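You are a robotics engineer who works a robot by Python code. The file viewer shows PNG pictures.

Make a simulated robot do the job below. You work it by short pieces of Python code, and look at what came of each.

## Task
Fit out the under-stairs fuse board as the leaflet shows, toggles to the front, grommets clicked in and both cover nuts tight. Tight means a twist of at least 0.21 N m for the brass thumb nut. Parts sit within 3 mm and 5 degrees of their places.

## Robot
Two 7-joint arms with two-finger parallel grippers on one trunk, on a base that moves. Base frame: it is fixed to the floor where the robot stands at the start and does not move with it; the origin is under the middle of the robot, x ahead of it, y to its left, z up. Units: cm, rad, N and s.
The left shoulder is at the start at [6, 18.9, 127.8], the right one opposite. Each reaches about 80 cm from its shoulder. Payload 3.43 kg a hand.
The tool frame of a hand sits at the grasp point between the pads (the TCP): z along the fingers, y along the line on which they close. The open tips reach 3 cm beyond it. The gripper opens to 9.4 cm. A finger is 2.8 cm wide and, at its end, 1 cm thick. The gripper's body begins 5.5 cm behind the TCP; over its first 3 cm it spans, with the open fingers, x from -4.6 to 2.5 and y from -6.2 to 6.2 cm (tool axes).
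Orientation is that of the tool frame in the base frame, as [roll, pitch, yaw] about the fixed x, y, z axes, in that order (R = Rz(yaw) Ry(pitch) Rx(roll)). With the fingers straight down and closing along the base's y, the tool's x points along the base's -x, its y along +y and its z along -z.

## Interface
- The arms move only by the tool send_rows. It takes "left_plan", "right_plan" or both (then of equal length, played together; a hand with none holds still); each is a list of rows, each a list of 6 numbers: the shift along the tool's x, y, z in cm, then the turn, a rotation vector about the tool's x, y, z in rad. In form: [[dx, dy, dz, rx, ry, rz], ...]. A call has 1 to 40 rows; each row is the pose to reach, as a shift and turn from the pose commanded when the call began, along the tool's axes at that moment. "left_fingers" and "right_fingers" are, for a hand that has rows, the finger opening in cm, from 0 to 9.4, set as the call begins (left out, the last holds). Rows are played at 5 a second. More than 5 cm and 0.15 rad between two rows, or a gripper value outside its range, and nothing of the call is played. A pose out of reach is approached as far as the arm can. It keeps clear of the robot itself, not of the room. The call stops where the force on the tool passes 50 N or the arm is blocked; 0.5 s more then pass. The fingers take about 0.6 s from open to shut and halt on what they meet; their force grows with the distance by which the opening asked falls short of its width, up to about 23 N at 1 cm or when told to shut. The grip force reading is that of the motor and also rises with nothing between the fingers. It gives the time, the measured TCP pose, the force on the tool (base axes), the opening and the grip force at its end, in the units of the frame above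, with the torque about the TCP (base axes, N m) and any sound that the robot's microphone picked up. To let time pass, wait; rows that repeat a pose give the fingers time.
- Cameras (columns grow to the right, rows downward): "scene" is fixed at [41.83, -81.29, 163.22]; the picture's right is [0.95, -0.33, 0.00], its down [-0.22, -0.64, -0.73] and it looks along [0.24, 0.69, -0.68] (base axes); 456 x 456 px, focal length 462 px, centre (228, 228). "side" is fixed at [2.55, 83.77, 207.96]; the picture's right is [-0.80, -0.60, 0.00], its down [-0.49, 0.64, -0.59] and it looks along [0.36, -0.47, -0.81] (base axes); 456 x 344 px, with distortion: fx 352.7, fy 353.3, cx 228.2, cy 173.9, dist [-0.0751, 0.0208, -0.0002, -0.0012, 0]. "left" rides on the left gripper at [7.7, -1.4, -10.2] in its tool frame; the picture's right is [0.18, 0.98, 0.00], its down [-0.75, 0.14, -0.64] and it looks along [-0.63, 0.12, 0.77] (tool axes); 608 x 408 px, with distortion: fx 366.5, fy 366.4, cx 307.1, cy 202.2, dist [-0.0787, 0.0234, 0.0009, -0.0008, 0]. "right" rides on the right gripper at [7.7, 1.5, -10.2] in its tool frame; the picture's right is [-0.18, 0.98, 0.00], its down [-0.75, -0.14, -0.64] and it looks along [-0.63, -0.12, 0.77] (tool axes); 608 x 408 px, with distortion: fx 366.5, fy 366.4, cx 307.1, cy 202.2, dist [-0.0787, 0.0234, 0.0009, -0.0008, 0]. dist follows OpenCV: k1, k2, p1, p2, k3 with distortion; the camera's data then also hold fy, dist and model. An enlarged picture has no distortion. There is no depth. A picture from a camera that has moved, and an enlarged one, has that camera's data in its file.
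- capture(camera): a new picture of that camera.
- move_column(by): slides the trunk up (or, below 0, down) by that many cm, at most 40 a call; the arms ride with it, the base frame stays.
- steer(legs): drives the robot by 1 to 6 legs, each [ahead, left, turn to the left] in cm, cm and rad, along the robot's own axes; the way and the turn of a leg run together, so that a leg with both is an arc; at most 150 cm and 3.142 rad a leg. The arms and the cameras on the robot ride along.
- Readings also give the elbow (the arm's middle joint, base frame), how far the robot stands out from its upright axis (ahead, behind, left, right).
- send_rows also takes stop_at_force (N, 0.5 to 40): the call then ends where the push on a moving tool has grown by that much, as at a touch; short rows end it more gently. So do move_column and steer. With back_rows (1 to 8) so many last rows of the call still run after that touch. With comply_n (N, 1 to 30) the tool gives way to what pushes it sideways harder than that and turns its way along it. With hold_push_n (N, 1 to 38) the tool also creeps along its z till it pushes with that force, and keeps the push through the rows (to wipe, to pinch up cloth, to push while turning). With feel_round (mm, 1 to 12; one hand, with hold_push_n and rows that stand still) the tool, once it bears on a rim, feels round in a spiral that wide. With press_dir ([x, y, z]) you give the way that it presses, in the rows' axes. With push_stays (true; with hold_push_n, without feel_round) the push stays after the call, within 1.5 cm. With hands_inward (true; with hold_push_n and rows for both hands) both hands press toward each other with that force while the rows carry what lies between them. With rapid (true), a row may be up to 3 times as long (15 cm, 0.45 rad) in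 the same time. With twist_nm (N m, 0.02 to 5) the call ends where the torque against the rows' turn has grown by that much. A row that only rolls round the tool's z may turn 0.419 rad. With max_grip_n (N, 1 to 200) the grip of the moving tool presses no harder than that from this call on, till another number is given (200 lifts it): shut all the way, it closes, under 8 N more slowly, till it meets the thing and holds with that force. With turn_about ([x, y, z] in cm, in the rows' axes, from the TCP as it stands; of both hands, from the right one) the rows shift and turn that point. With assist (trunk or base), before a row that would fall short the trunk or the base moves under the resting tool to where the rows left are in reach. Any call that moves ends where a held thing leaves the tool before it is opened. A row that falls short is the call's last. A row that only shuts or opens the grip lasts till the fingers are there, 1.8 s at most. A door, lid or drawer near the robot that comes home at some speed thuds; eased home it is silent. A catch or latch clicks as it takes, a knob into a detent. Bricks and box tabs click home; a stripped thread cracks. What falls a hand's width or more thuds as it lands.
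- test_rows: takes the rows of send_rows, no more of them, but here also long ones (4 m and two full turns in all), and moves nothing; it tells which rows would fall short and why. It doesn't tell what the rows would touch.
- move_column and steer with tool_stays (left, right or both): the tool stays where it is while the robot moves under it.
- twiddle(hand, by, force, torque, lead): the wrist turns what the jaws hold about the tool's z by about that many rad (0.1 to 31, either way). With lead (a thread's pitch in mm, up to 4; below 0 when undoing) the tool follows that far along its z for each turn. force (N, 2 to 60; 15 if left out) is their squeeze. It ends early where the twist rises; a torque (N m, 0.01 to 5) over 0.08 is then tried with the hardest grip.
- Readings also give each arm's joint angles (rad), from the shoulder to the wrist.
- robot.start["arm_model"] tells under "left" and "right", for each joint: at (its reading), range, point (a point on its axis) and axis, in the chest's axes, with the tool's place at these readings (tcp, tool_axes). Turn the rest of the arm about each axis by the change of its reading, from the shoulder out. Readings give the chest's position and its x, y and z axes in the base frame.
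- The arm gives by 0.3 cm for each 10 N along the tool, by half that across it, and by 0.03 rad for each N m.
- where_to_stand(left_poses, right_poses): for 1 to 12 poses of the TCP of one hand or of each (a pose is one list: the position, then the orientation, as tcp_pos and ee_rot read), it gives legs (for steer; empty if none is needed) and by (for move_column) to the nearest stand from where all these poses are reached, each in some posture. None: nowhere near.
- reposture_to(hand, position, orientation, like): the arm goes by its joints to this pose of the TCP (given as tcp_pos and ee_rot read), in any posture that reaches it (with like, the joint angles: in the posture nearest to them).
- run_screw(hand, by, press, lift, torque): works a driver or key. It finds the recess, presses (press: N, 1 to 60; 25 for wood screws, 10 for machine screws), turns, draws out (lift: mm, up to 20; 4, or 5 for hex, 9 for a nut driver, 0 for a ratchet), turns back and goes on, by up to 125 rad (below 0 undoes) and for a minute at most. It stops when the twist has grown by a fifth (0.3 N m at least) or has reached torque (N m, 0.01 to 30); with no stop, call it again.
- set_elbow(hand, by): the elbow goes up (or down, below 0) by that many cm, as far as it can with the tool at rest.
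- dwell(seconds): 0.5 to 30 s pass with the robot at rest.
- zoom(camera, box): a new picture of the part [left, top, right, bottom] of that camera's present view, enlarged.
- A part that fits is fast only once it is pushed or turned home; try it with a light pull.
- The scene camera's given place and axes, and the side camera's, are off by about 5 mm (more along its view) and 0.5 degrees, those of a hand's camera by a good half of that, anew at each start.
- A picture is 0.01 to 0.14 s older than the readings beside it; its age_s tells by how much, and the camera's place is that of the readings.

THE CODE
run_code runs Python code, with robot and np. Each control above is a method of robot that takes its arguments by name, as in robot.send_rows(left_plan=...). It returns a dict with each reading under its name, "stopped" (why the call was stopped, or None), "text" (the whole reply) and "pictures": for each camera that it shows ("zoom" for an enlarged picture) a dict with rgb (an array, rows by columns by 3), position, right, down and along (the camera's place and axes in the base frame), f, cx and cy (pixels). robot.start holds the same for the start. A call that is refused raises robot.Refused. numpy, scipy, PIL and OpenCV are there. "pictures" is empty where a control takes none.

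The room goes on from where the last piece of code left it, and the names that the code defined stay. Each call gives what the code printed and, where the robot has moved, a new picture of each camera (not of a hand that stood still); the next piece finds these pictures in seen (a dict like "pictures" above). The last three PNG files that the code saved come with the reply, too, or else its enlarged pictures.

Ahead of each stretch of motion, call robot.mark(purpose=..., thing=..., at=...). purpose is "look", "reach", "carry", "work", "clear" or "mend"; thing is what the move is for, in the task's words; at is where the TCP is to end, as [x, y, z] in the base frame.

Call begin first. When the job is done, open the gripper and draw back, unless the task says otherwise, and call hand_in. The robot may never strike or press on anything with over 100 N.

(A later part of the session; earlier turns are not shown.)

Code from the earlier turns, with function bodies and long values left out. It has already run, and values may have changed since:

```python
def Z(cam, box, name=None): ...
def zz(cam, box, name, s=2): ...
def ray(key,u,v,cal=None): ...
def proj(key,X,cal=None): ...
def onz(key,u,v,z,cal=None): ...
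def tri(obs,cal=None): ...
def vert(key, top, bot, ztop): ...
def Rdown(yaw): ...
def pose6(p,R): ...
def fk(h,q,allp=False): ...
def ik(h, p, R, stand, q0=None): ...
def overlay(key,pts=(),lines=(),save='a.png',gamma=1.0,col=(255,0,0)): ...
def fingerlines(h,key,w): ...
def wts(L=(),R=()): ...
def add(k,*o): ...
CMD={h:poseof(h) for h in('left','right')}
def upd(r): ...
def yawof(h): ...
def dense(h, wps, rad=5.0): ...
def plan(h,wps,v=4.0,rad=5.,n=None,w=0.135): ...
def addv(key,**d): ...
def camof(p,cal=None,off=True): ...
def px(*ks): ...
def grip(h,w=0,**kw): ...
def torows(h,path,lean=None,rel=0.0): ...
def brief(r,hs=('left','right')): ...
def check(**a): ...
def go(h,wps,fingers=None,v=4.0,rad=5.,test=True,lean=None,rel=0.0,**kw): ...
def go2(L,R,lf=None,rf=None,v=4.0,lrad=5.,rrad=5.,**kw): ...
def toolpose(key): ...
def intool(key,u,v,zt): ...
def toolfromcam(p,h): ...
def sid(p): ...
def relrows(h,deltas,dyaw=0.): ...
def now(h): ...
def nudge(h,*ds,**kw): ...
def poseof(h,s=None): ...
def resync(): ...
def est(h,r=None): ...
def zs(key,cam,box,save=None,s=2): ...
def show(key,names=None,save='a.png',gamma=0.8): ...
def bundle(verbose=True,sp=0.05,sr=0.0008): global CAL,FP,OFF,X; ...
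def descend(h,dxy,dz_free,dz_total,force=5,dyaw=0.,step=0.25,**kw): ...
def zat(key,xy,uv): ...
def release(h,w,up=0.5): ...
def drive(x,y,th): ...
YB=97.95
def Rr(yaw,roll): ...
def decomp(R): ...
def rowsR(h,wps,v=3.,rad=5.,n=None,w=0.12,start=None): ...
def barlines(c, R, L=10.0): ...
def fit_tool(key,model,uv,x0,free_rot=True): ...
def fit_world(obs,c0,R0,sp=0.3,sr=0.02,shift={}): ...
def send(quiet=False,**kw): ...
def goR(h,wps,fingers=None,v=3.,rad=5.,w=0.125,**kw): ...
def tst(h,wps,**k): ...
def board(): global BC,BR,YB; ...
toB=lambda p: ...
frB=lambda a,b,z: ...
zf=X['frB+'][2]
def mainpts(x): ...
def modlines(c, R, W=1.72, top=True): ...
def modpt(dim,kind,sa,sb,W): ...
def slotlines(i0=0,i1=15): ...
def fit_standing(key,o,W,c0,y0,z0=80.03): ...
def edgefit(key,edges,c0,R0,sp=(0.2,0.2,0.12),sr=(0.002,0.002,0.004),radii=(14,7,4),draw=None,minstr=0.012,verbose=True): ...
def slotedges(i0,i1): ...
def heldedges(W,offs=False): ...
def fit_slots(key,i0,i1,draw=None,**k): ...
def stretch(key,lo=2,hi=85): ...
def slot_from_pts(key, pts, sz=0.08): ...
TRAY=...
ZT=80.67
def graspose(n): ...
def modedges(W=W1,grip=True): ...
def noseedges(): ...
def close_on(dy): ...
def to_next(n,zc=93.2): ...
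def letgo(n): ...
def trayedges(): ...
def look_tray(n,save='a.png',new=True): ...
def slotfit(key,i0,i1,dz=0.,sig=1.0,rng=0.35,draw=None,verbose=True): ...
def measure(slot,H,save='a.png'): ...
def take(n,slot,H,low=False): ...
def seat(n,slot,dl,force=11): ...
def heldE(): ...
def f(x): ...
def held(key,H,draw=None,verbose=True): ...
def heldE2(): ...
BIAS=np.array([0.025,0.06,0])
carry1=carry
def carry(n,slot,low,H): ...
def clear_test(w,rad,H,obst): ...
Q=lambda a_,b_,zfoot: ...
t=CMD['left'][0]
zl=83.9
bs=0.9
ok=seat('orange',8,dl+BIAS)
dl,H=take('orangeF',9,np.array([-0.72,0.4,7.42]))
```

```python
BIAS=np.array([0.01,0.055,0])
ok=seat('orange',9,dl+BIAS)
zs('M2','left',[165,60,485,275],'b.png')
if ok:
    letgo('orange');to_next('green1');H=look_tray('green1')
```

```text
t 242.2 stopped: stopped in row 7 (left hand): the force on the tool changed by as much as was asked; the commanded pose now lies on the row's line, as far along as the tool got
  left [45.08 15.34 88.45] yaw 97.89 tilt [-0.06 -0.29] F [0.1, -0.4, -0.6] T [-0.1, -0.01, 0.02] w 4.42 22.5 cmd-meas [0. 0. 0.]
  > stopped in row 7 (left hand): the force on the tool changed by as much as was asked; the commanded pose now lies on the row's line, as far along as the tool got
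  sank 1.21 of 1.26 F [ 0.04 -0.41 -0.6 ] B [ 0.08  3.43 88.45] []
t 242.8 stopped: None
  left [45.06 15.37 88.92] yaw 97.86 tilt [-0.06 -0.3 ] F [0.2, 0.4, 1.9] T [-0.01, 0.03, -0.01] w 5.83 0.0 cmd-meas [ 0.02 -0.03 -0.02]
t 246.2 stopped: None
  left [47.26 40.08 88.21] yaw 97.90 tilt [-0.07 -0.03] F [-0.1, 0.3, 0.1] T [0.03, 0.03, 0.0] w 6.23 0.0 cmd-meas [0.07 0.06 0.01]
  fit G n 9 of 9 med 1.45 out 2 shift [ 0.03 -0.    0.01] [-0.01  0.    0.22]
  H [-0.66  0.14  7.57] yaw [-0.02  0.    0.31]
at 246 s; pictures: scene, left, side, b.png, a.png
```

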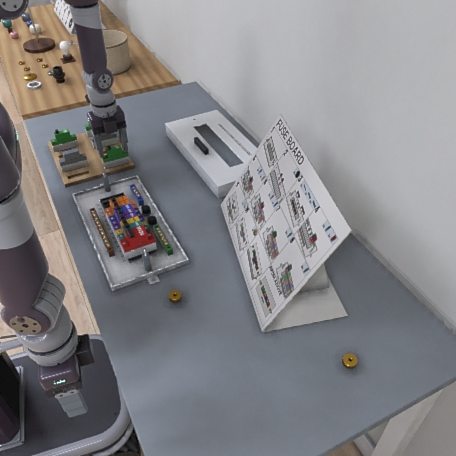

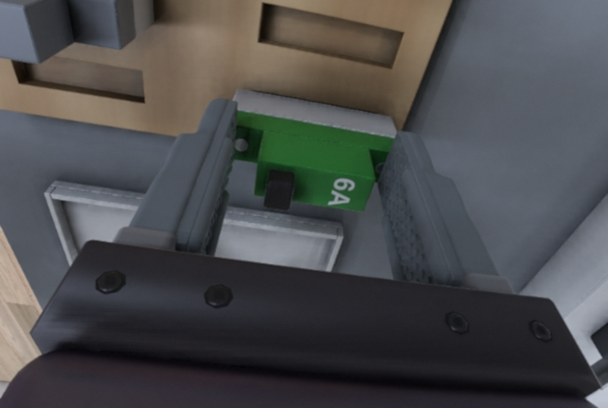

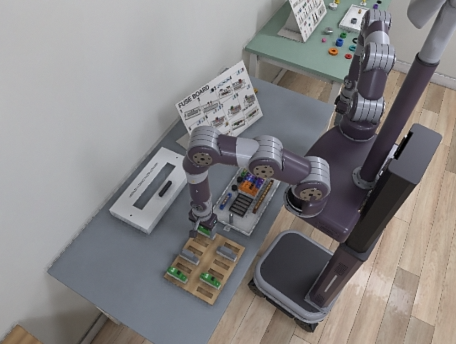

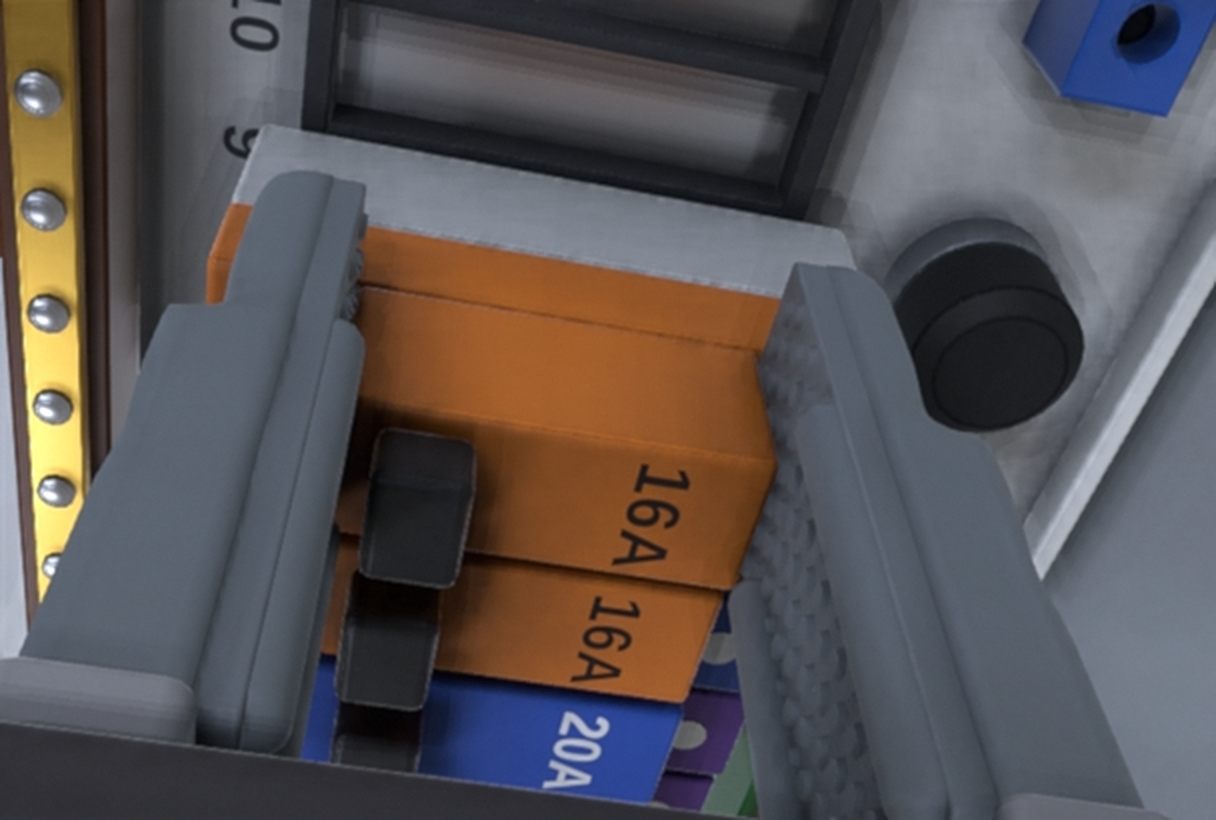

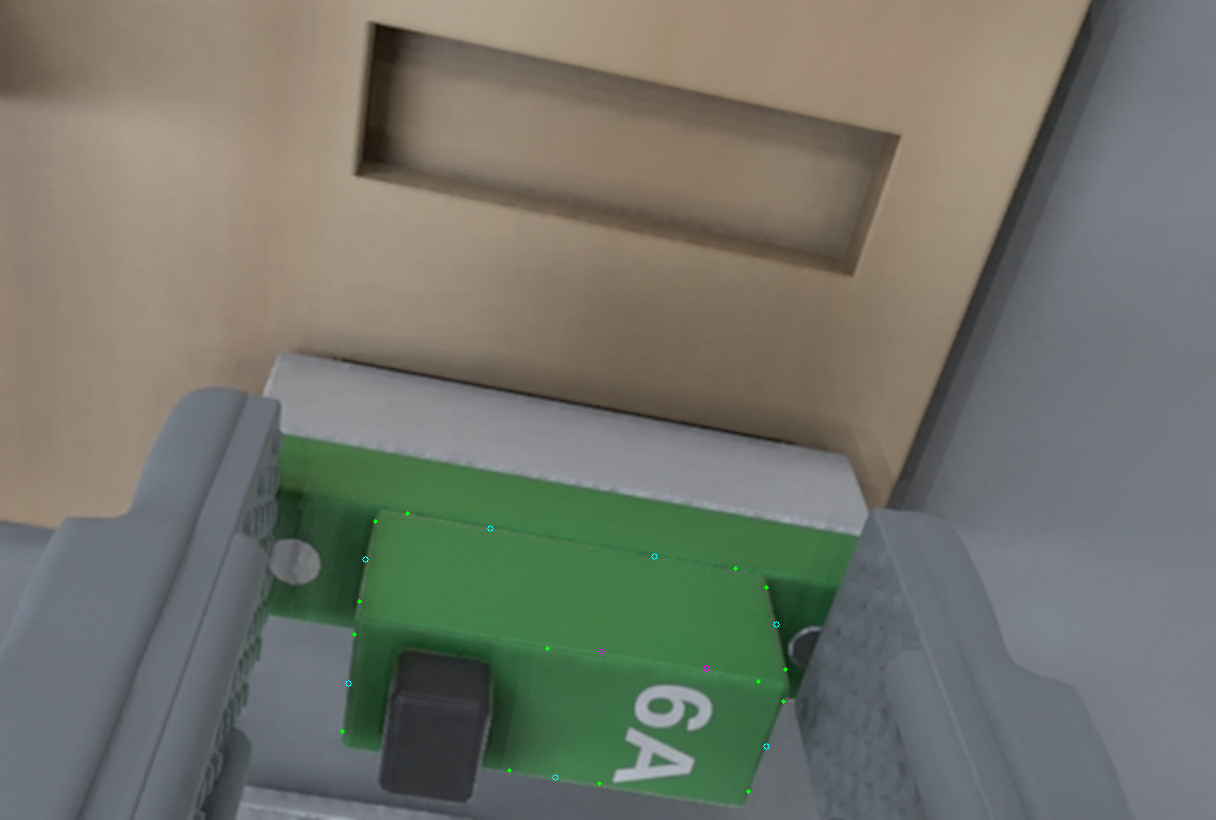

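```python
def path_for(n,slot,mode,H):
    a,b=TRAY[n];bs=-13.5+1.8*slot;t=CMD['left'][0]
    Q=lambda a_,b_,zfoot:tuple(frB(a_-H[1],b_-H[0],zfoot+H[2]))+(YB,)
    zh=zf+0.75;zl=83.9;sg=np.sign(a)
    if mode=='side':   # straight along its row, past the stud, then across
        w=[(t[0],t[1],t[2]+zl-ZT,YB),Q(sg*6.4,19,zl)]
        if bs<6: w+=[Q(sg*6.2,13.0,zl),Q(0,bs+2.0,zl),Q(0,bs+0.4,zl-0.5),Q(0,bs+0.35,zh)];rad=[1.4,3,2,2,0.8]
        else: w+=[Q(sg*6.4,bs+1.3,zl),Q(0,bs+0.55,zl-0.3),Q(0,bs+0.35,zh)];rad=[1.4,3,2.0,1]
    else:
        zc=89.0
        w=[(t[0],t[1],t[2]+zc-ZT,YB),Q(0,bs+0.8,zc),Q(0,bs+0.35,zh)];rad=[1.3,1.8]
    return w,rad,Q(0,bs,80.95)
def obst(slot,left):
    o={'stud':(-0.8,0.8,16,17.6,87.4),'prev':(-3.9,3.9,-14,-13.5+1.8*(slot-1)+0.83,88.3),'barB':(4.5,8,-15,15,82.9),'barF':(-8.5,-5.5,-15,15,82.9)}
    for n in left: a,b=TRAY[n];o[n]=(a-3.9,a+3.9,b-0.85,b+0.85,88.1)
    return o
def carry(n,slot,mode,H):
    w,rad,end=path_for(n,slot,mode,H)
    robot.mark(purpose='carry',thing=n.rstrip('123BF')+' module',at=[float(v) for v in end[:3]])
    return goR('left',w,v=2.4,rad=rad)
H=np.array([-0.63,0.14,7.52]);w,rad,_=path_for('green1',10,'side',H);clear_test(w,rad,H,obst(10,['green2','green3','grayB','grayF']))
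dl,H=take('green1',10,H,low='side')
```

```text
stud 1.58; prev 0.47; barB 0.6; barF 1.6; green2 18.25; green3 14.79; grayB 10.25; grayF 4.53; t 248.0 stopped: None
  left [47.43 40.04 88.32] yaw 97.95 tilt [-0.21 -0.13] F [0.8, -0.8, -0.6] T [0.0, -0.02, 0.01] w 4.43 23.1 cmd-meas [-0.    0.11 -0.1 ]
t 251.8 stopped: None
  left [44.6  17.26 89.89] yaw 97.95 tilt [-0.23 -0.02] F [0.3, -0.4, -1.1] T [0.01, -0.01, 0.0] w 4.43 23.1 cmd-meas [ 0.06  0.06 -0.07]
  fit M n 12 of 13 med 0.3 out 0 shift [-0.02 -0.   -0.03] [ 0.46  0.05 -0.04]
  slots M off(a,b) [-0.07 -0.03] dz 0.15 parts [16.6 15.9 24.1]
  h [-0.63 -0.    7.55] rot [ 0.43  0.19 -0.04] delta [ 0.12 -0.24 -0.69] cmdB [-0.05  5.45 89.82]
at 252 s; pictures: scene, left, side, a.png
```

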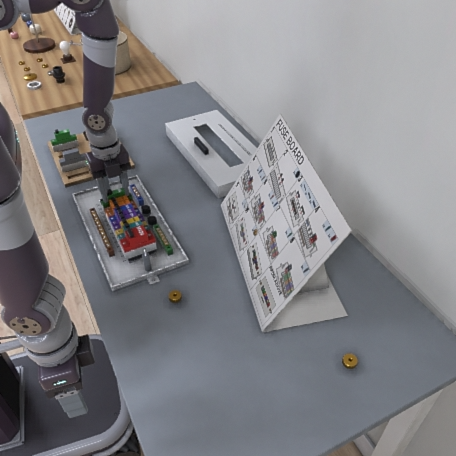

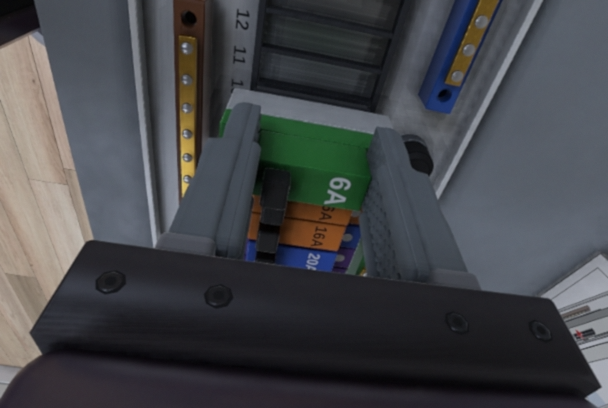

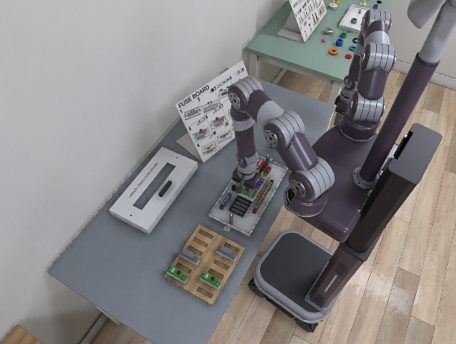

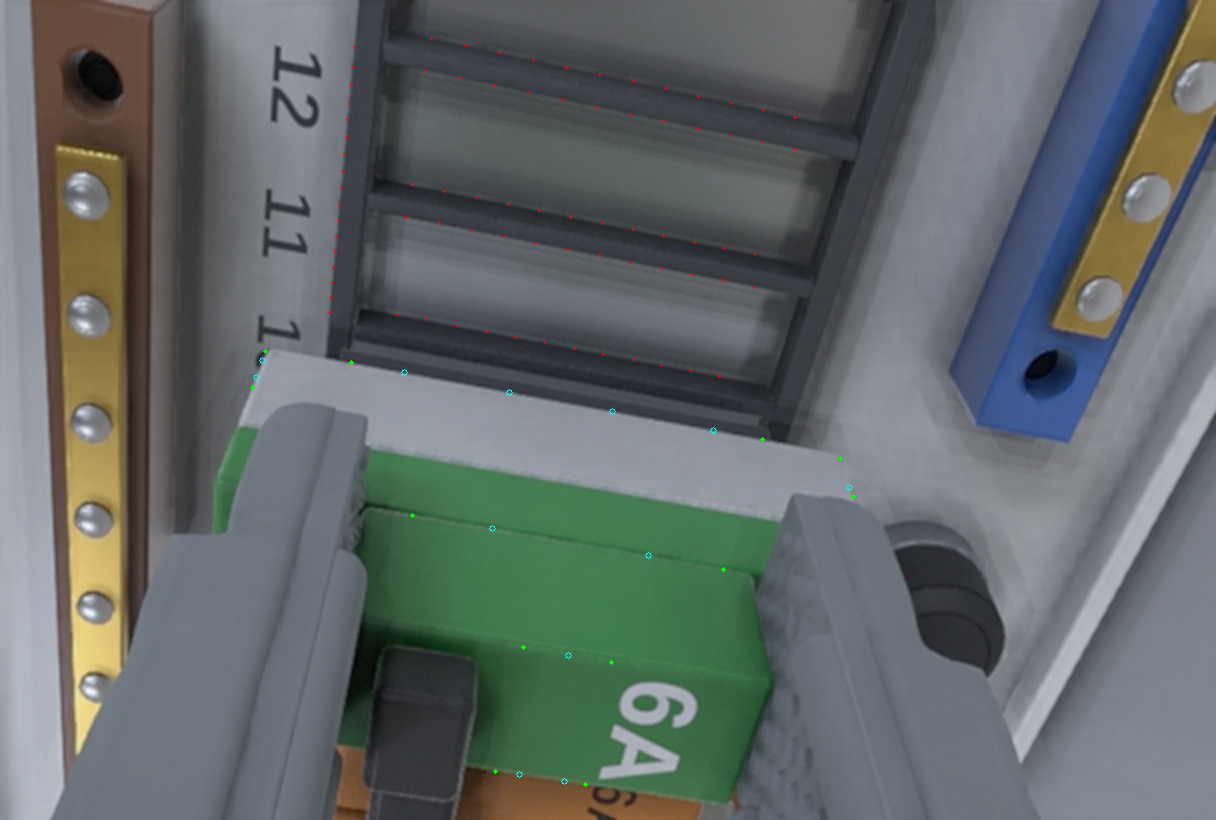

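```python
BIAS=np.array([0.01,0.035,0])
ok=seat('green',10,dl+BIAS)
zs('M2','left',[165,60,485,275],'b.png')
def to_next(n,zc=93.2):
    t=CMD['left'][0];g=graspose(n)
    robot.mark(purpose='reach',thing=n.rstrip('123BF')+' module',at=[float(v) for v in g])
    return goR('left',[(t[0],t[1],zc+0.8,YB),(g[0],g[1],zc+0.8,YB),(g[0],g[1],g[2],YB)],fingers=6.2,v=3.6,rad=[2.0,2.0])
if ok:
    letgo('green');to_next('green3');H=look_tray('green3')
```

```text
t 253.8 stopped: stopped in row 7 (left hand): the force on the tool changed by as much as was asked; the commanded pose now lies on the row's line, as far along as the tool got
  left [44.85 17.15 88.7 ] yaw 98.04 tilt [-0.26 -0.09] F [-0.1, -0.8, -1.0] T [-0.07, 0.02, 0.05] w 4.43 23.2 cmd-meas [0. 0. 0.]
  > stopped in row 7 (left hand): the force on the tool changed by as much as was asked; the commanded pose now lies on the row's line, as far along as the tool got
  sank 1.16 of 1.25 F [-0.21 -0.78 -1.  ] B [ 0.11  5.25 88.7 ] []
t 254.4 stopped: None
  left [44.83 17.05 89.14] yaw 97.97 tilt [ 0.23 -0.32] F [-0.7, 0.2, 0.2] T [0.0, -0.01, 0.01] w 5.84 0.0 cmd-meas [0.02 0.09 0.02]
t 258.8 stopped: None
  left [33.48 54.24 87.96] yaw 97.98 tilt [0.03 0.06] F [-0.2, 0.0, 1.3] T [0.09, 0.05, -0.03] w 6.22 0.0 cmd-meas [0.1  0.1  0.17]
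  fit G n 9 of 9 med 0.65 out 0 shift [ 0.12 -0.05  0.02] [ 0.01  0.   -0.01]
  H [-0.58  0.25  7.35] yaw [-0.05  0.11  0.04]
at 259 s; pictures: scene, left, side, b.png, a.png
```

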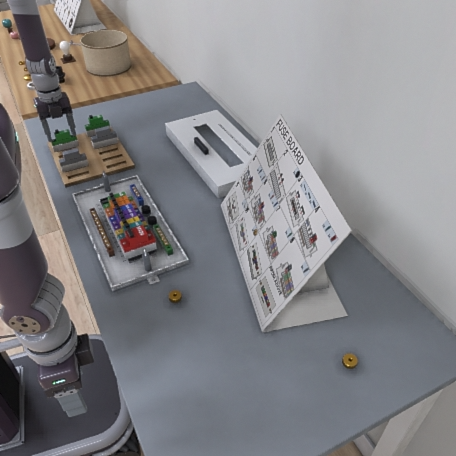

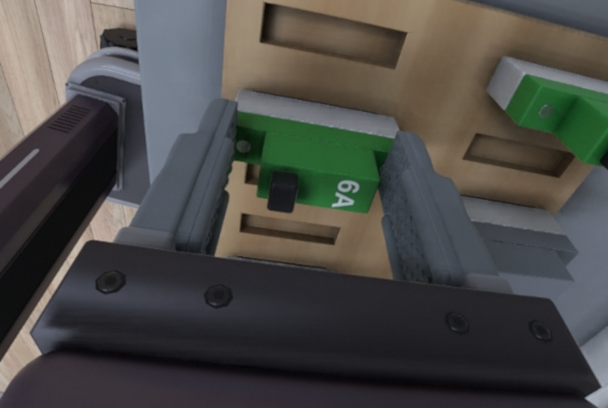

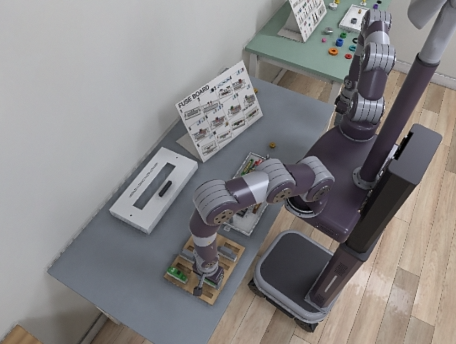

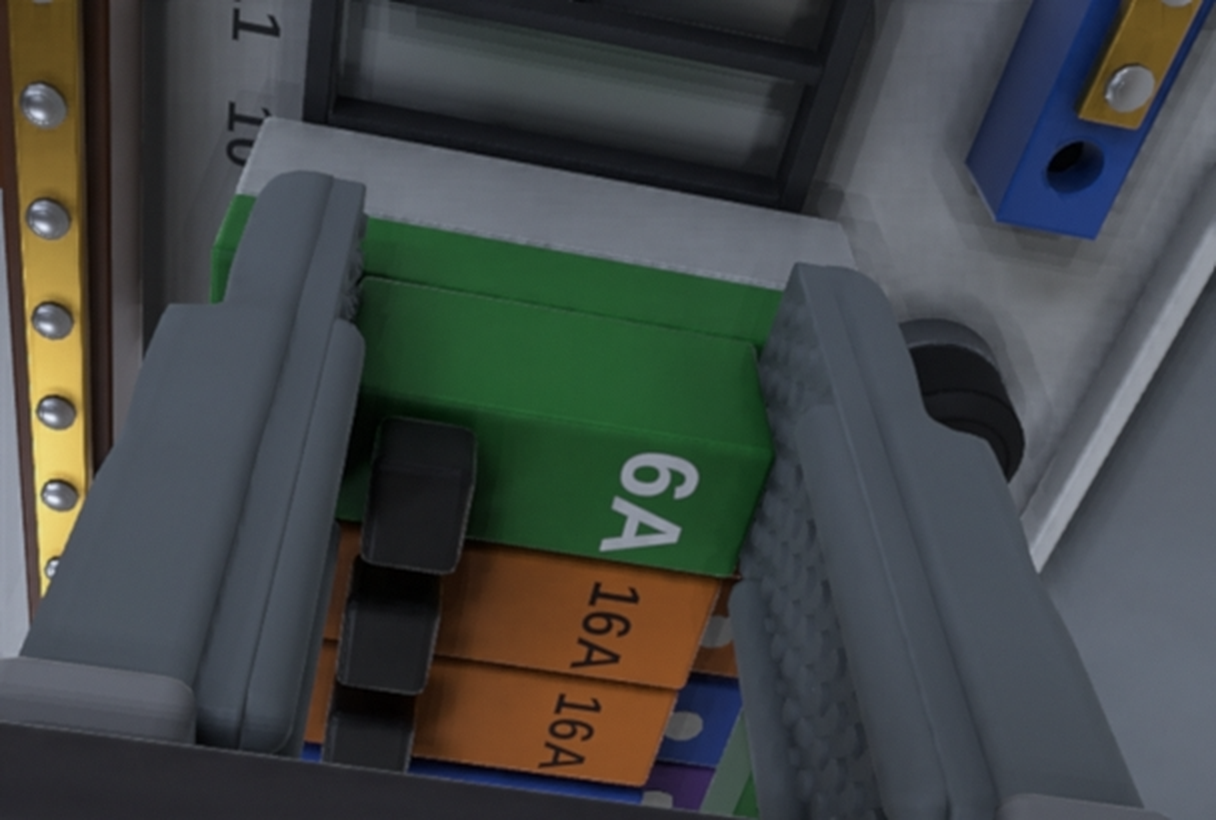

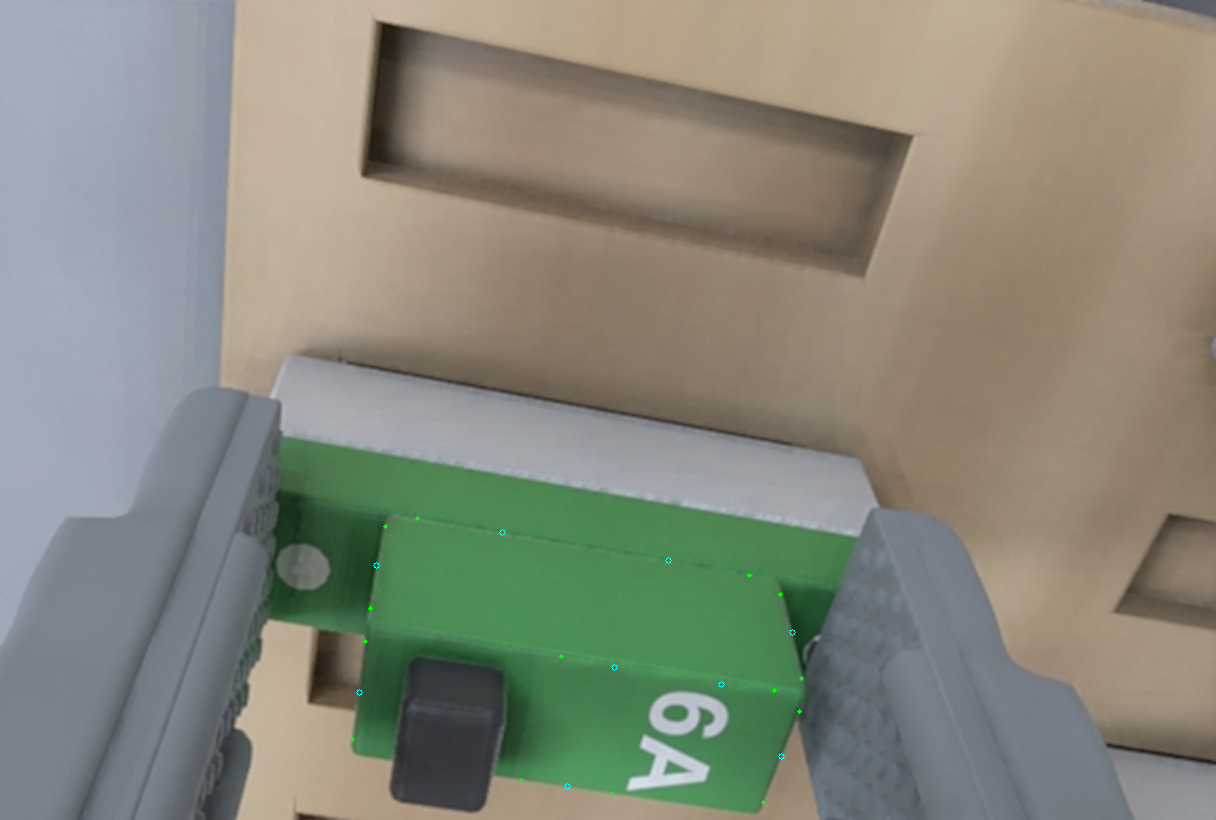

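```python
H=np.array([-0.6,0.3,7.38]);w,rad,_=path_for('green3',11,'top',H);clear_test(w,rad,H,obst(11,['green2','grayB','grayF']))
dl,H=take('green3',11,H,low='top')
```

```text
stud 1.62; prev 0.47; barB 0.6; barF 1.6; green2 4.24; grayB 2.84; grayF 0.95; t 259.8 stopped: None
  left [33.7  54.27 88.11] yaw 97.80 tilt [-0.04  0.08] F [-0.9, 0.5, 2.3] T [0.01, 0.0, 0.02] w 4.45 22.7 cmd-meas [0.08 0.1  0.01]
t 265.7 stopped: None
  left [44.26 18.92 89.54] yaw 97.79 tilt [-0.12  0.17] F [0.2, 0.3, -1.2] T [-0.01, 0.02, -0.01] w 4.45 22.7 cmd-meas [0.12 0.12 0.07]
  fit M n 13 of 13 med 0.29 out 0 shift [-0.05  0.03  0.  ] [ 0.38 -0.   -0.05]
  slots M off(a,b) [ 0.03 -0.07] dz -0.02 parts [13.5 15.5 25.4]
  h [-0.56 -0.02  7.38] rot [ 0.57 -0.07 -0.26] delta [ 0.2  -0.28 -0.64] cmdB [-0.1   7.19 89.61]
at 266 s; pictures: scene, left, side, a.png
```

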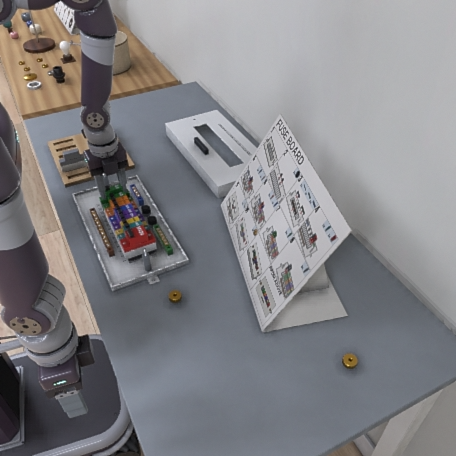

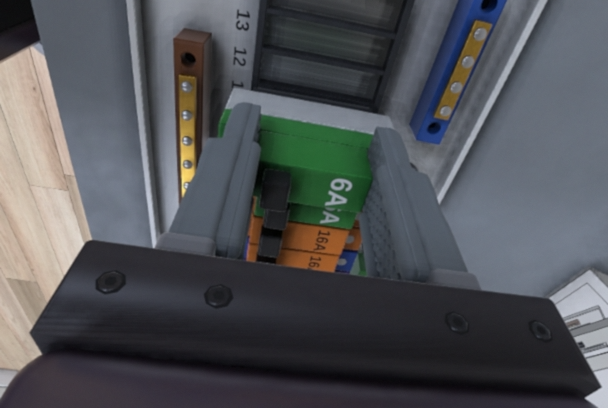

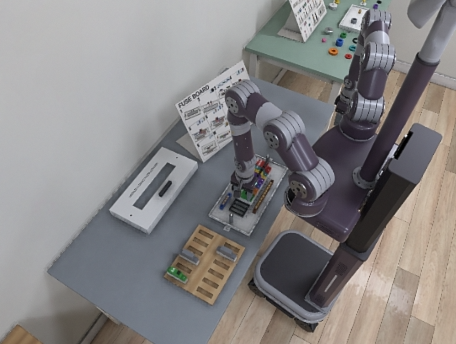

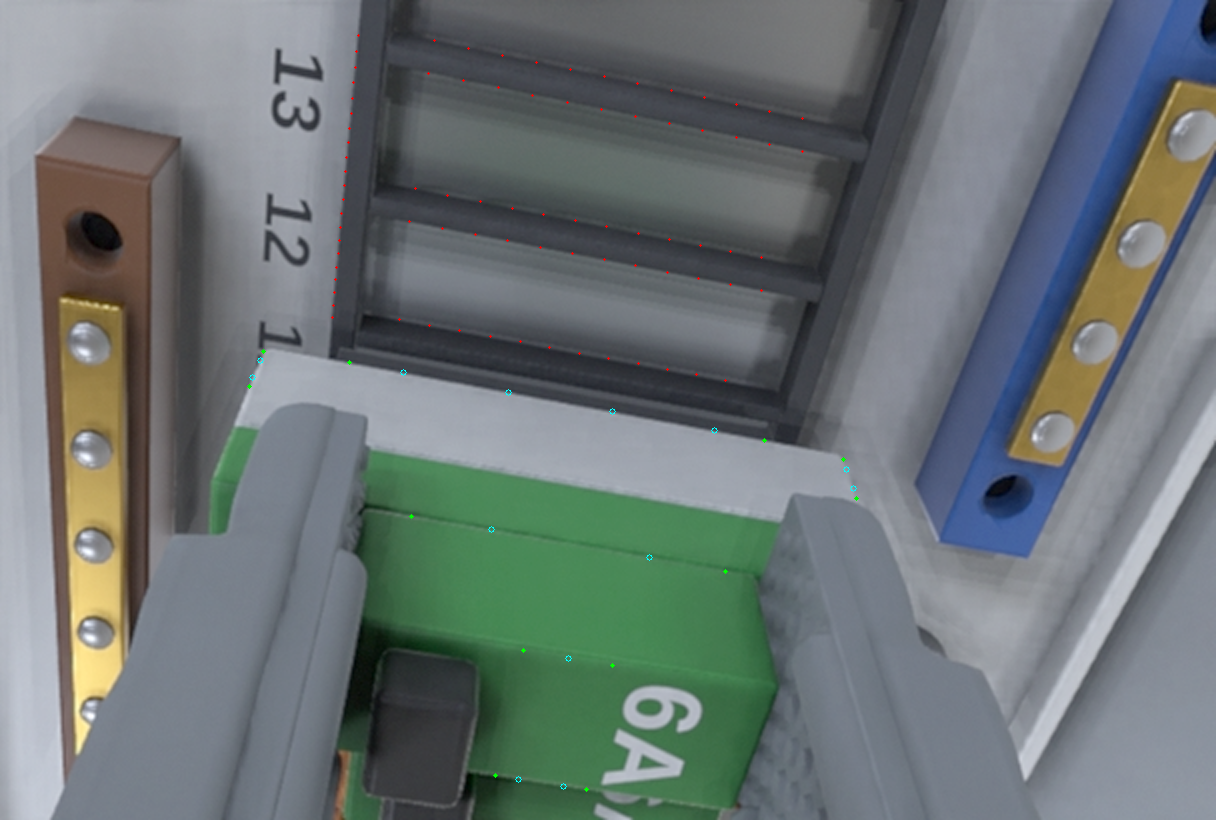

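```python
BIAS=np.array([-0.01,0.035,0])
ok=seat('green',11,dl+BIAS)
zs('M2','left',[165,60,485,275],'b.png');zs('S','scene',[70,170,190,290],'a.png')
```

```text
t 267.6 stopped: stopped in row 7 (left hand): the force on the tool changed by as much as was asked; the commanded pose now lies on the row's line, as far along as the tool got
  left [44.44 18.73 88.45] yaw 97.84 tilt [-0.11  0.11] F [-0.3, -0.2, -0.5] T [0.05, -0.03, 0.03] w 4.45 23.2 cmd-meas [0. 0. 0.]
  > stopped in row 7 (left hand): the force on the tool changed by as much as was asked; the commanded pose now lies on the row's line, as far along as the tool got
  sank 1.19 of 1.2 F [-0.32 -0.16 -0.5 ] B [-0.08  6.88 88.45] []
at 268 s; pictures: scene, left, side, b.png, a.png
```

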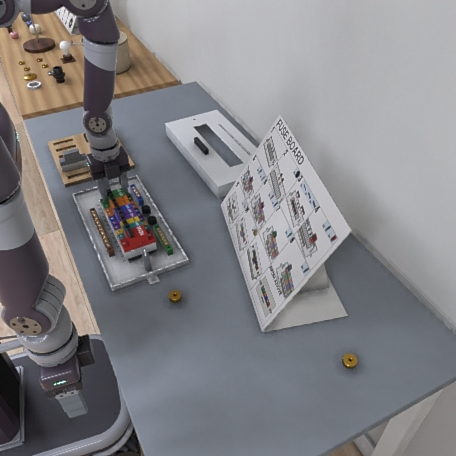

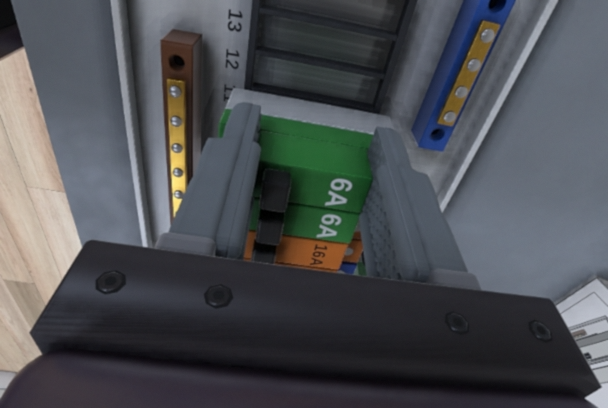

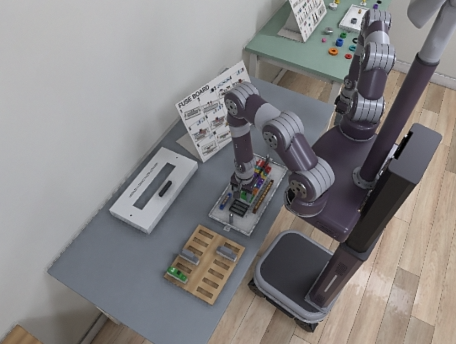

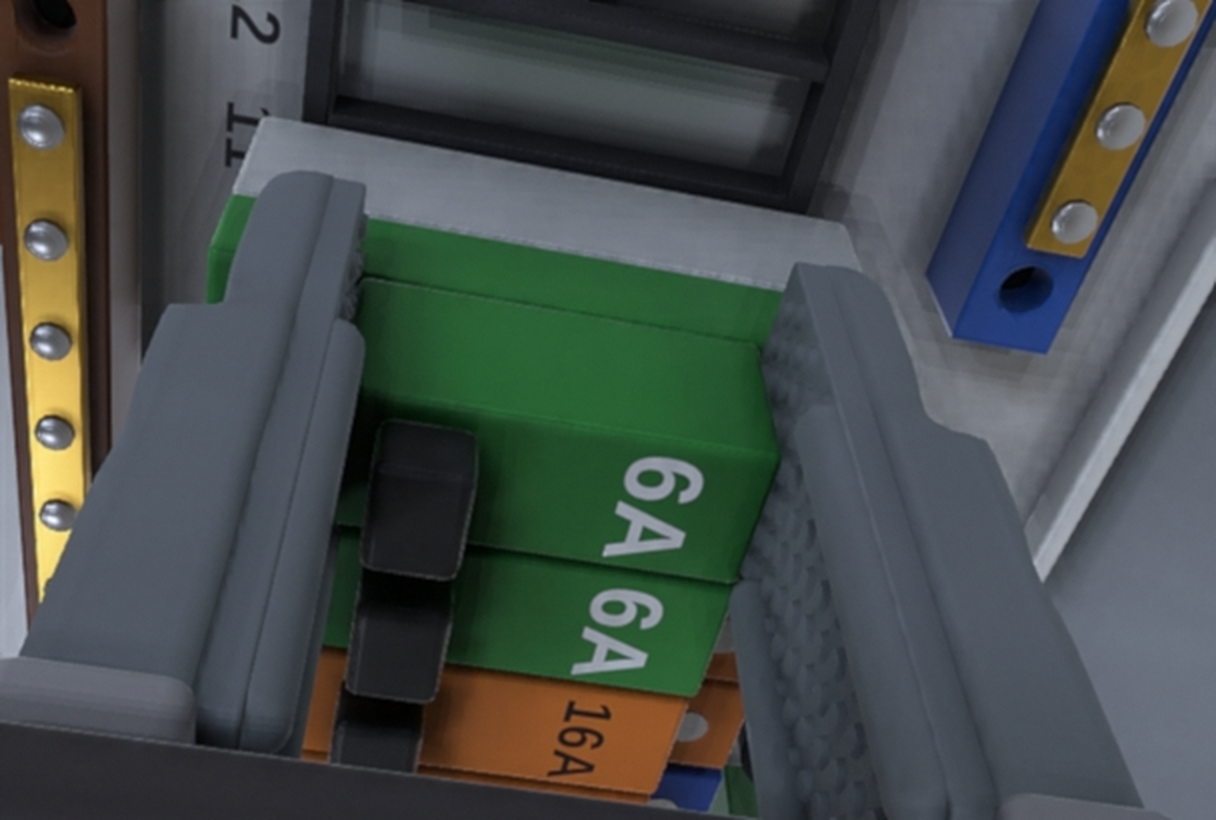

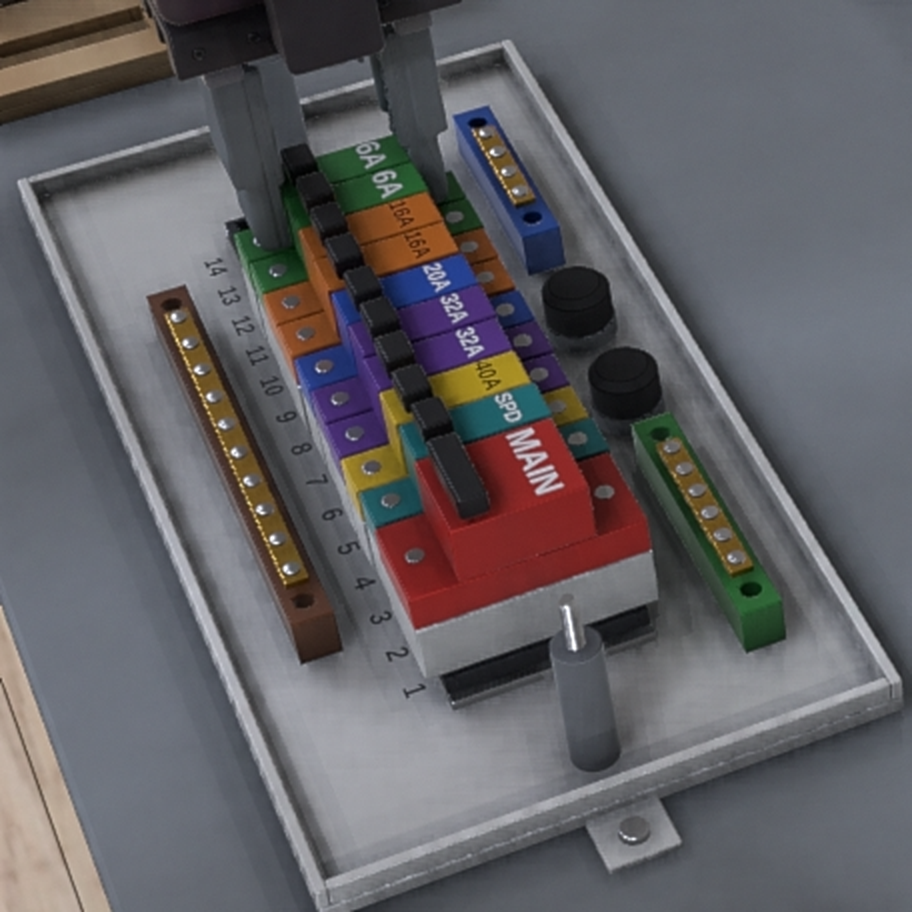

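```python
letgo('green');to_next('green2');H=look_tray('green2')
zs('C','scene',[160,100,270,210],'b.png')
```

```text
t 268.2 stopped: None
  left [44.49 18.63 88.9 ] yaw 97.79 tilt [-0.2   0.15] F [0.1, 0.1, -0.4] T [-0.02, -0.02, 0.01] w 5.84 0.0 cmd-meas [-0.05  0.1   0.  ]
t 272.3 stopped: None
  left [44.56 60.06 88.16] yaw 97.85 tilt [-0.18  0.17] F [0.0, -0.1, 0.4] T [-0.01, -0.01, -0.04] w 6.26 0.0 cmd-meas [ 0.02 -0.05  0.04]
  fit G n 9 of 9 med 1.36 out 1 shift [0.03 0.03 0.01] [-0.01  0.    0.22]
  H [-0.8   0.07  7.49] yaw [-0.17 -0.15  0.37]
at 272 s; pictures: scene, left, side, a.png, b.png
```

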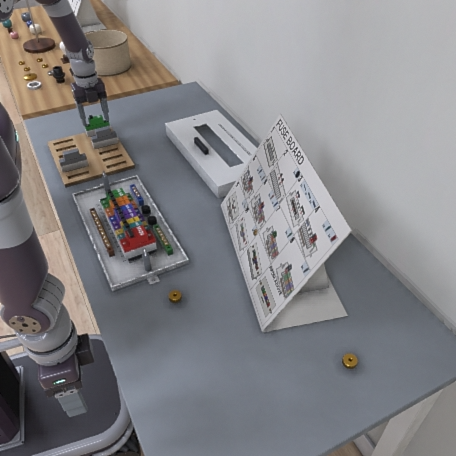

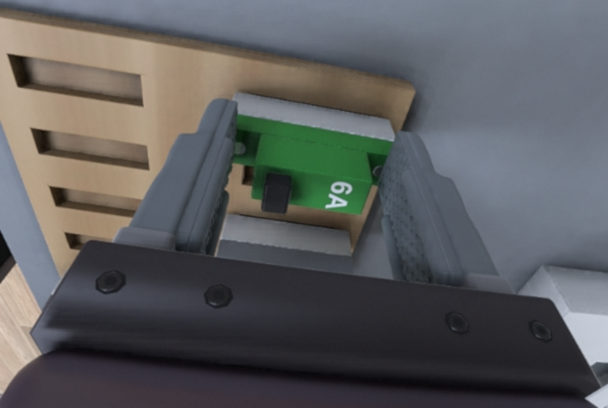

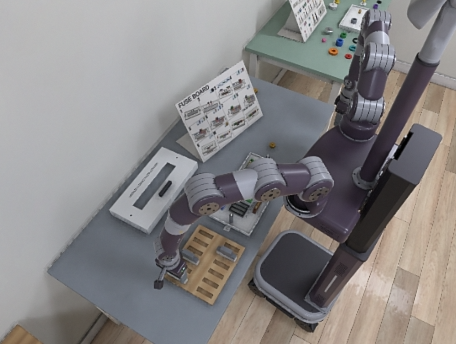

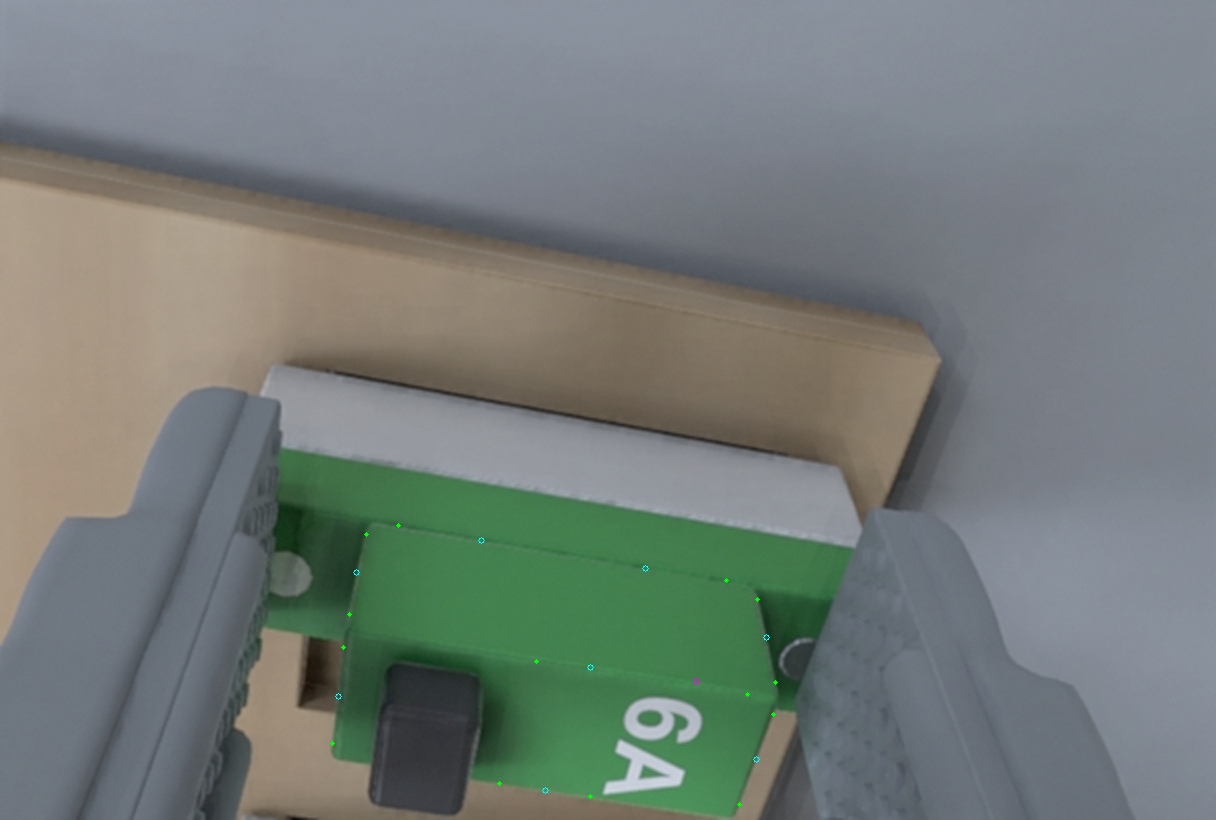

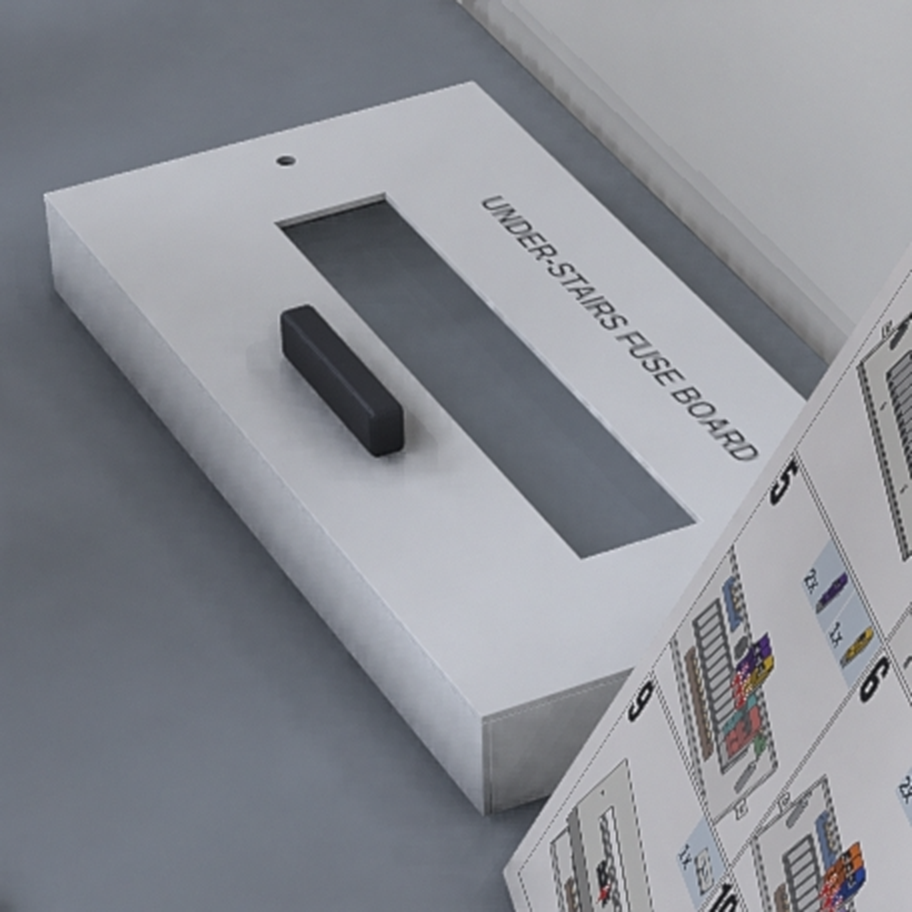

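```python
H=np.array([-0.79,0.06,7.48]);w,rad,_=path_for('green2',12,'top',H);clear_test(w,rad,H,obst(12,['grayB','grayF']))
dl,H=take('green2',12,H,low='top')
```

```text
stud 1.61; prev 0.47; barB 0.6; barF 1.6; grayB 0.94; grayF 1.48; t 274.2 stopped: None
  left [44.57 59.98 88.12] yaw 97.79 tilt [0.1  0.08] F [-0.2, -0.2, -0.4] T [0.05, 0.04, -0.03] w 4.44 23.5 cmd-meas [0.01 0.03 0.08]
  > left_mean force: [-0.03, 0.02, -0.08]
  > right_mean force: [0.08, 0.27, 0.06]
t 280.2 stopped: None
  left [44.44 21.02 89.74] yaw 97.77 tilt [0.16 0.03] F [0.0, -0.3, -0.5] T [-0.02, -0.01, 0.02] w 4.44 23.1 cmd-meas [-0.17  0.04  0.  ]
  fit M n 13 of 13 med 0.13 out 0 shift [-0.01 -0.03  0.01] [ 0.21  0.12 -0.  ]
  slots M off(a,b) [ 0.05 -0.14] dz 0.15 parts [ 9.8 15.9 27.3]
  h [-0.82 -0.01  7.47] rot [ 0.18 -0.1  -0.26] delta [-0.19 -0.27 -0.69] cmdB [ 0.08  9.21 89.74]
at 280 s; pictures: scene, left, side, a.png
```

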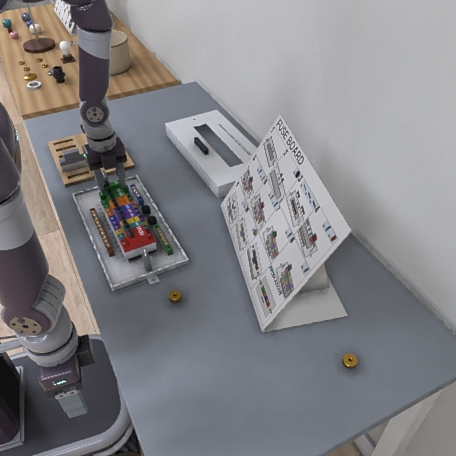

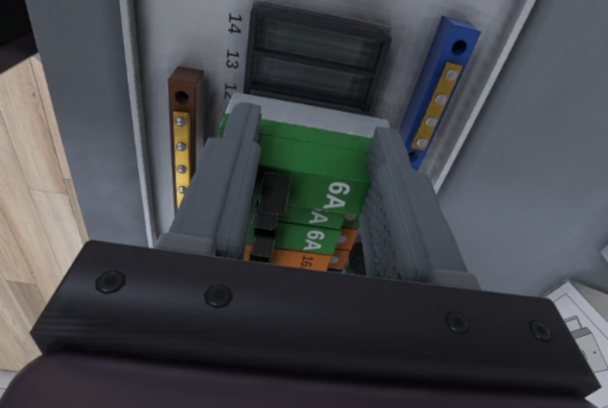

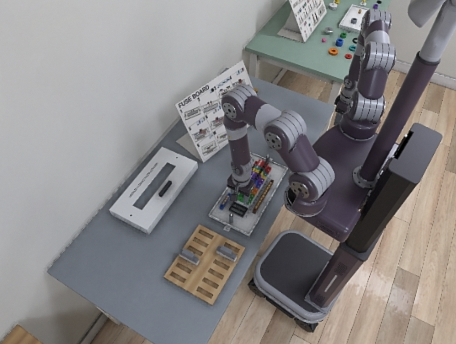

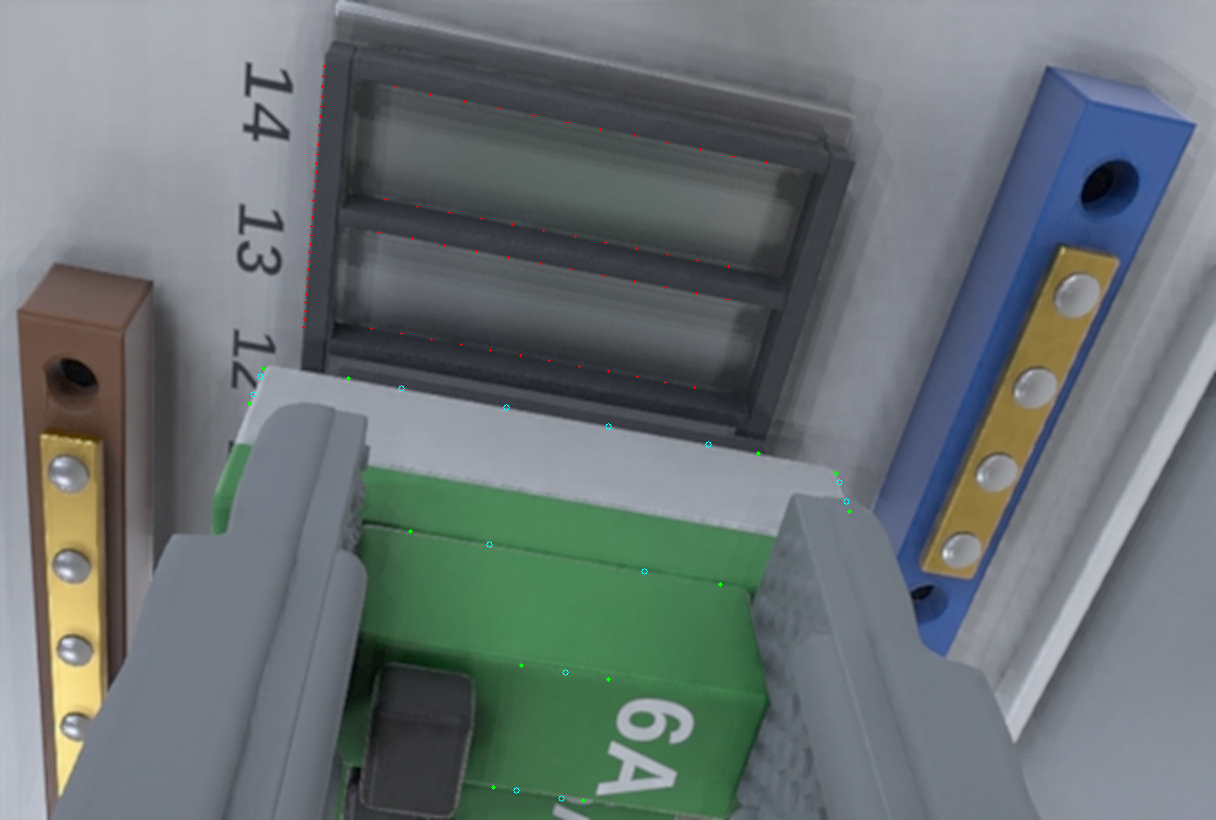

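```python
BIAS=np.array([0.01,0.035,0])
ok=seat('green',12,dl+BIAS)
zs('M2','left',[165,60,485,275],'b.png')
if ok:
    letgo('green');to_next('grayF');H=look_tray('grayF')
```

```text
t 282.1 stopped: stopped in row 7 (left hand): the force on the tool changed by as much as was asked; the commanded pose now lies on the row's line, as far along as the tool got
  left [44.31 20.8  88.57] yaw 97.83 tilt [ 0.06 -0.26] F [1.0, 0.5, -1.1] T [-0.03, 0.01, 0.03] w 4.44 22.6 cmd-meas [0. 0. 0.]
  > stopped in row 7 (left hand): the force on the tool changed by as much as was asked; the commanded pose now lies on the row's line, as far along as the tool got
  sank 1.23 of 1.25 F [ 1.06  0.36 -1.1 ] B [ 0.09  8.95 88.57] []
t 282.8 stopped: None
  left [44.06 20.78 89.01] yaw 97.87 tilt [-0.05 -0.13] F [-0.7, 0.3, -0.1] T [-0.06, 0.01, -0.01] w 5.84 0.0 cmd-meas [0.26 0.02 0.01]
t 286.2 stopped: None
  left [35.08 42.43 88.11] yaw 97.89 tilt [-0.08 -0.09] F [-1.1, 0.2, 0.3] T [-0.02, 0.03, 0.06] w 6.22 0.1 cmd-meas [0.14 0.05 0.07]
  fit G n 9 of 9 med 1.08 out 0 shift [ 0.11 -0.04 -0.01] [0.01 0.   0.03]
  H [-0.67  0.28  7.46] yaw [ 0.11 -0.09  0.03]
at 286 s; pictures: scene, left, side, b.png, a.png
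```

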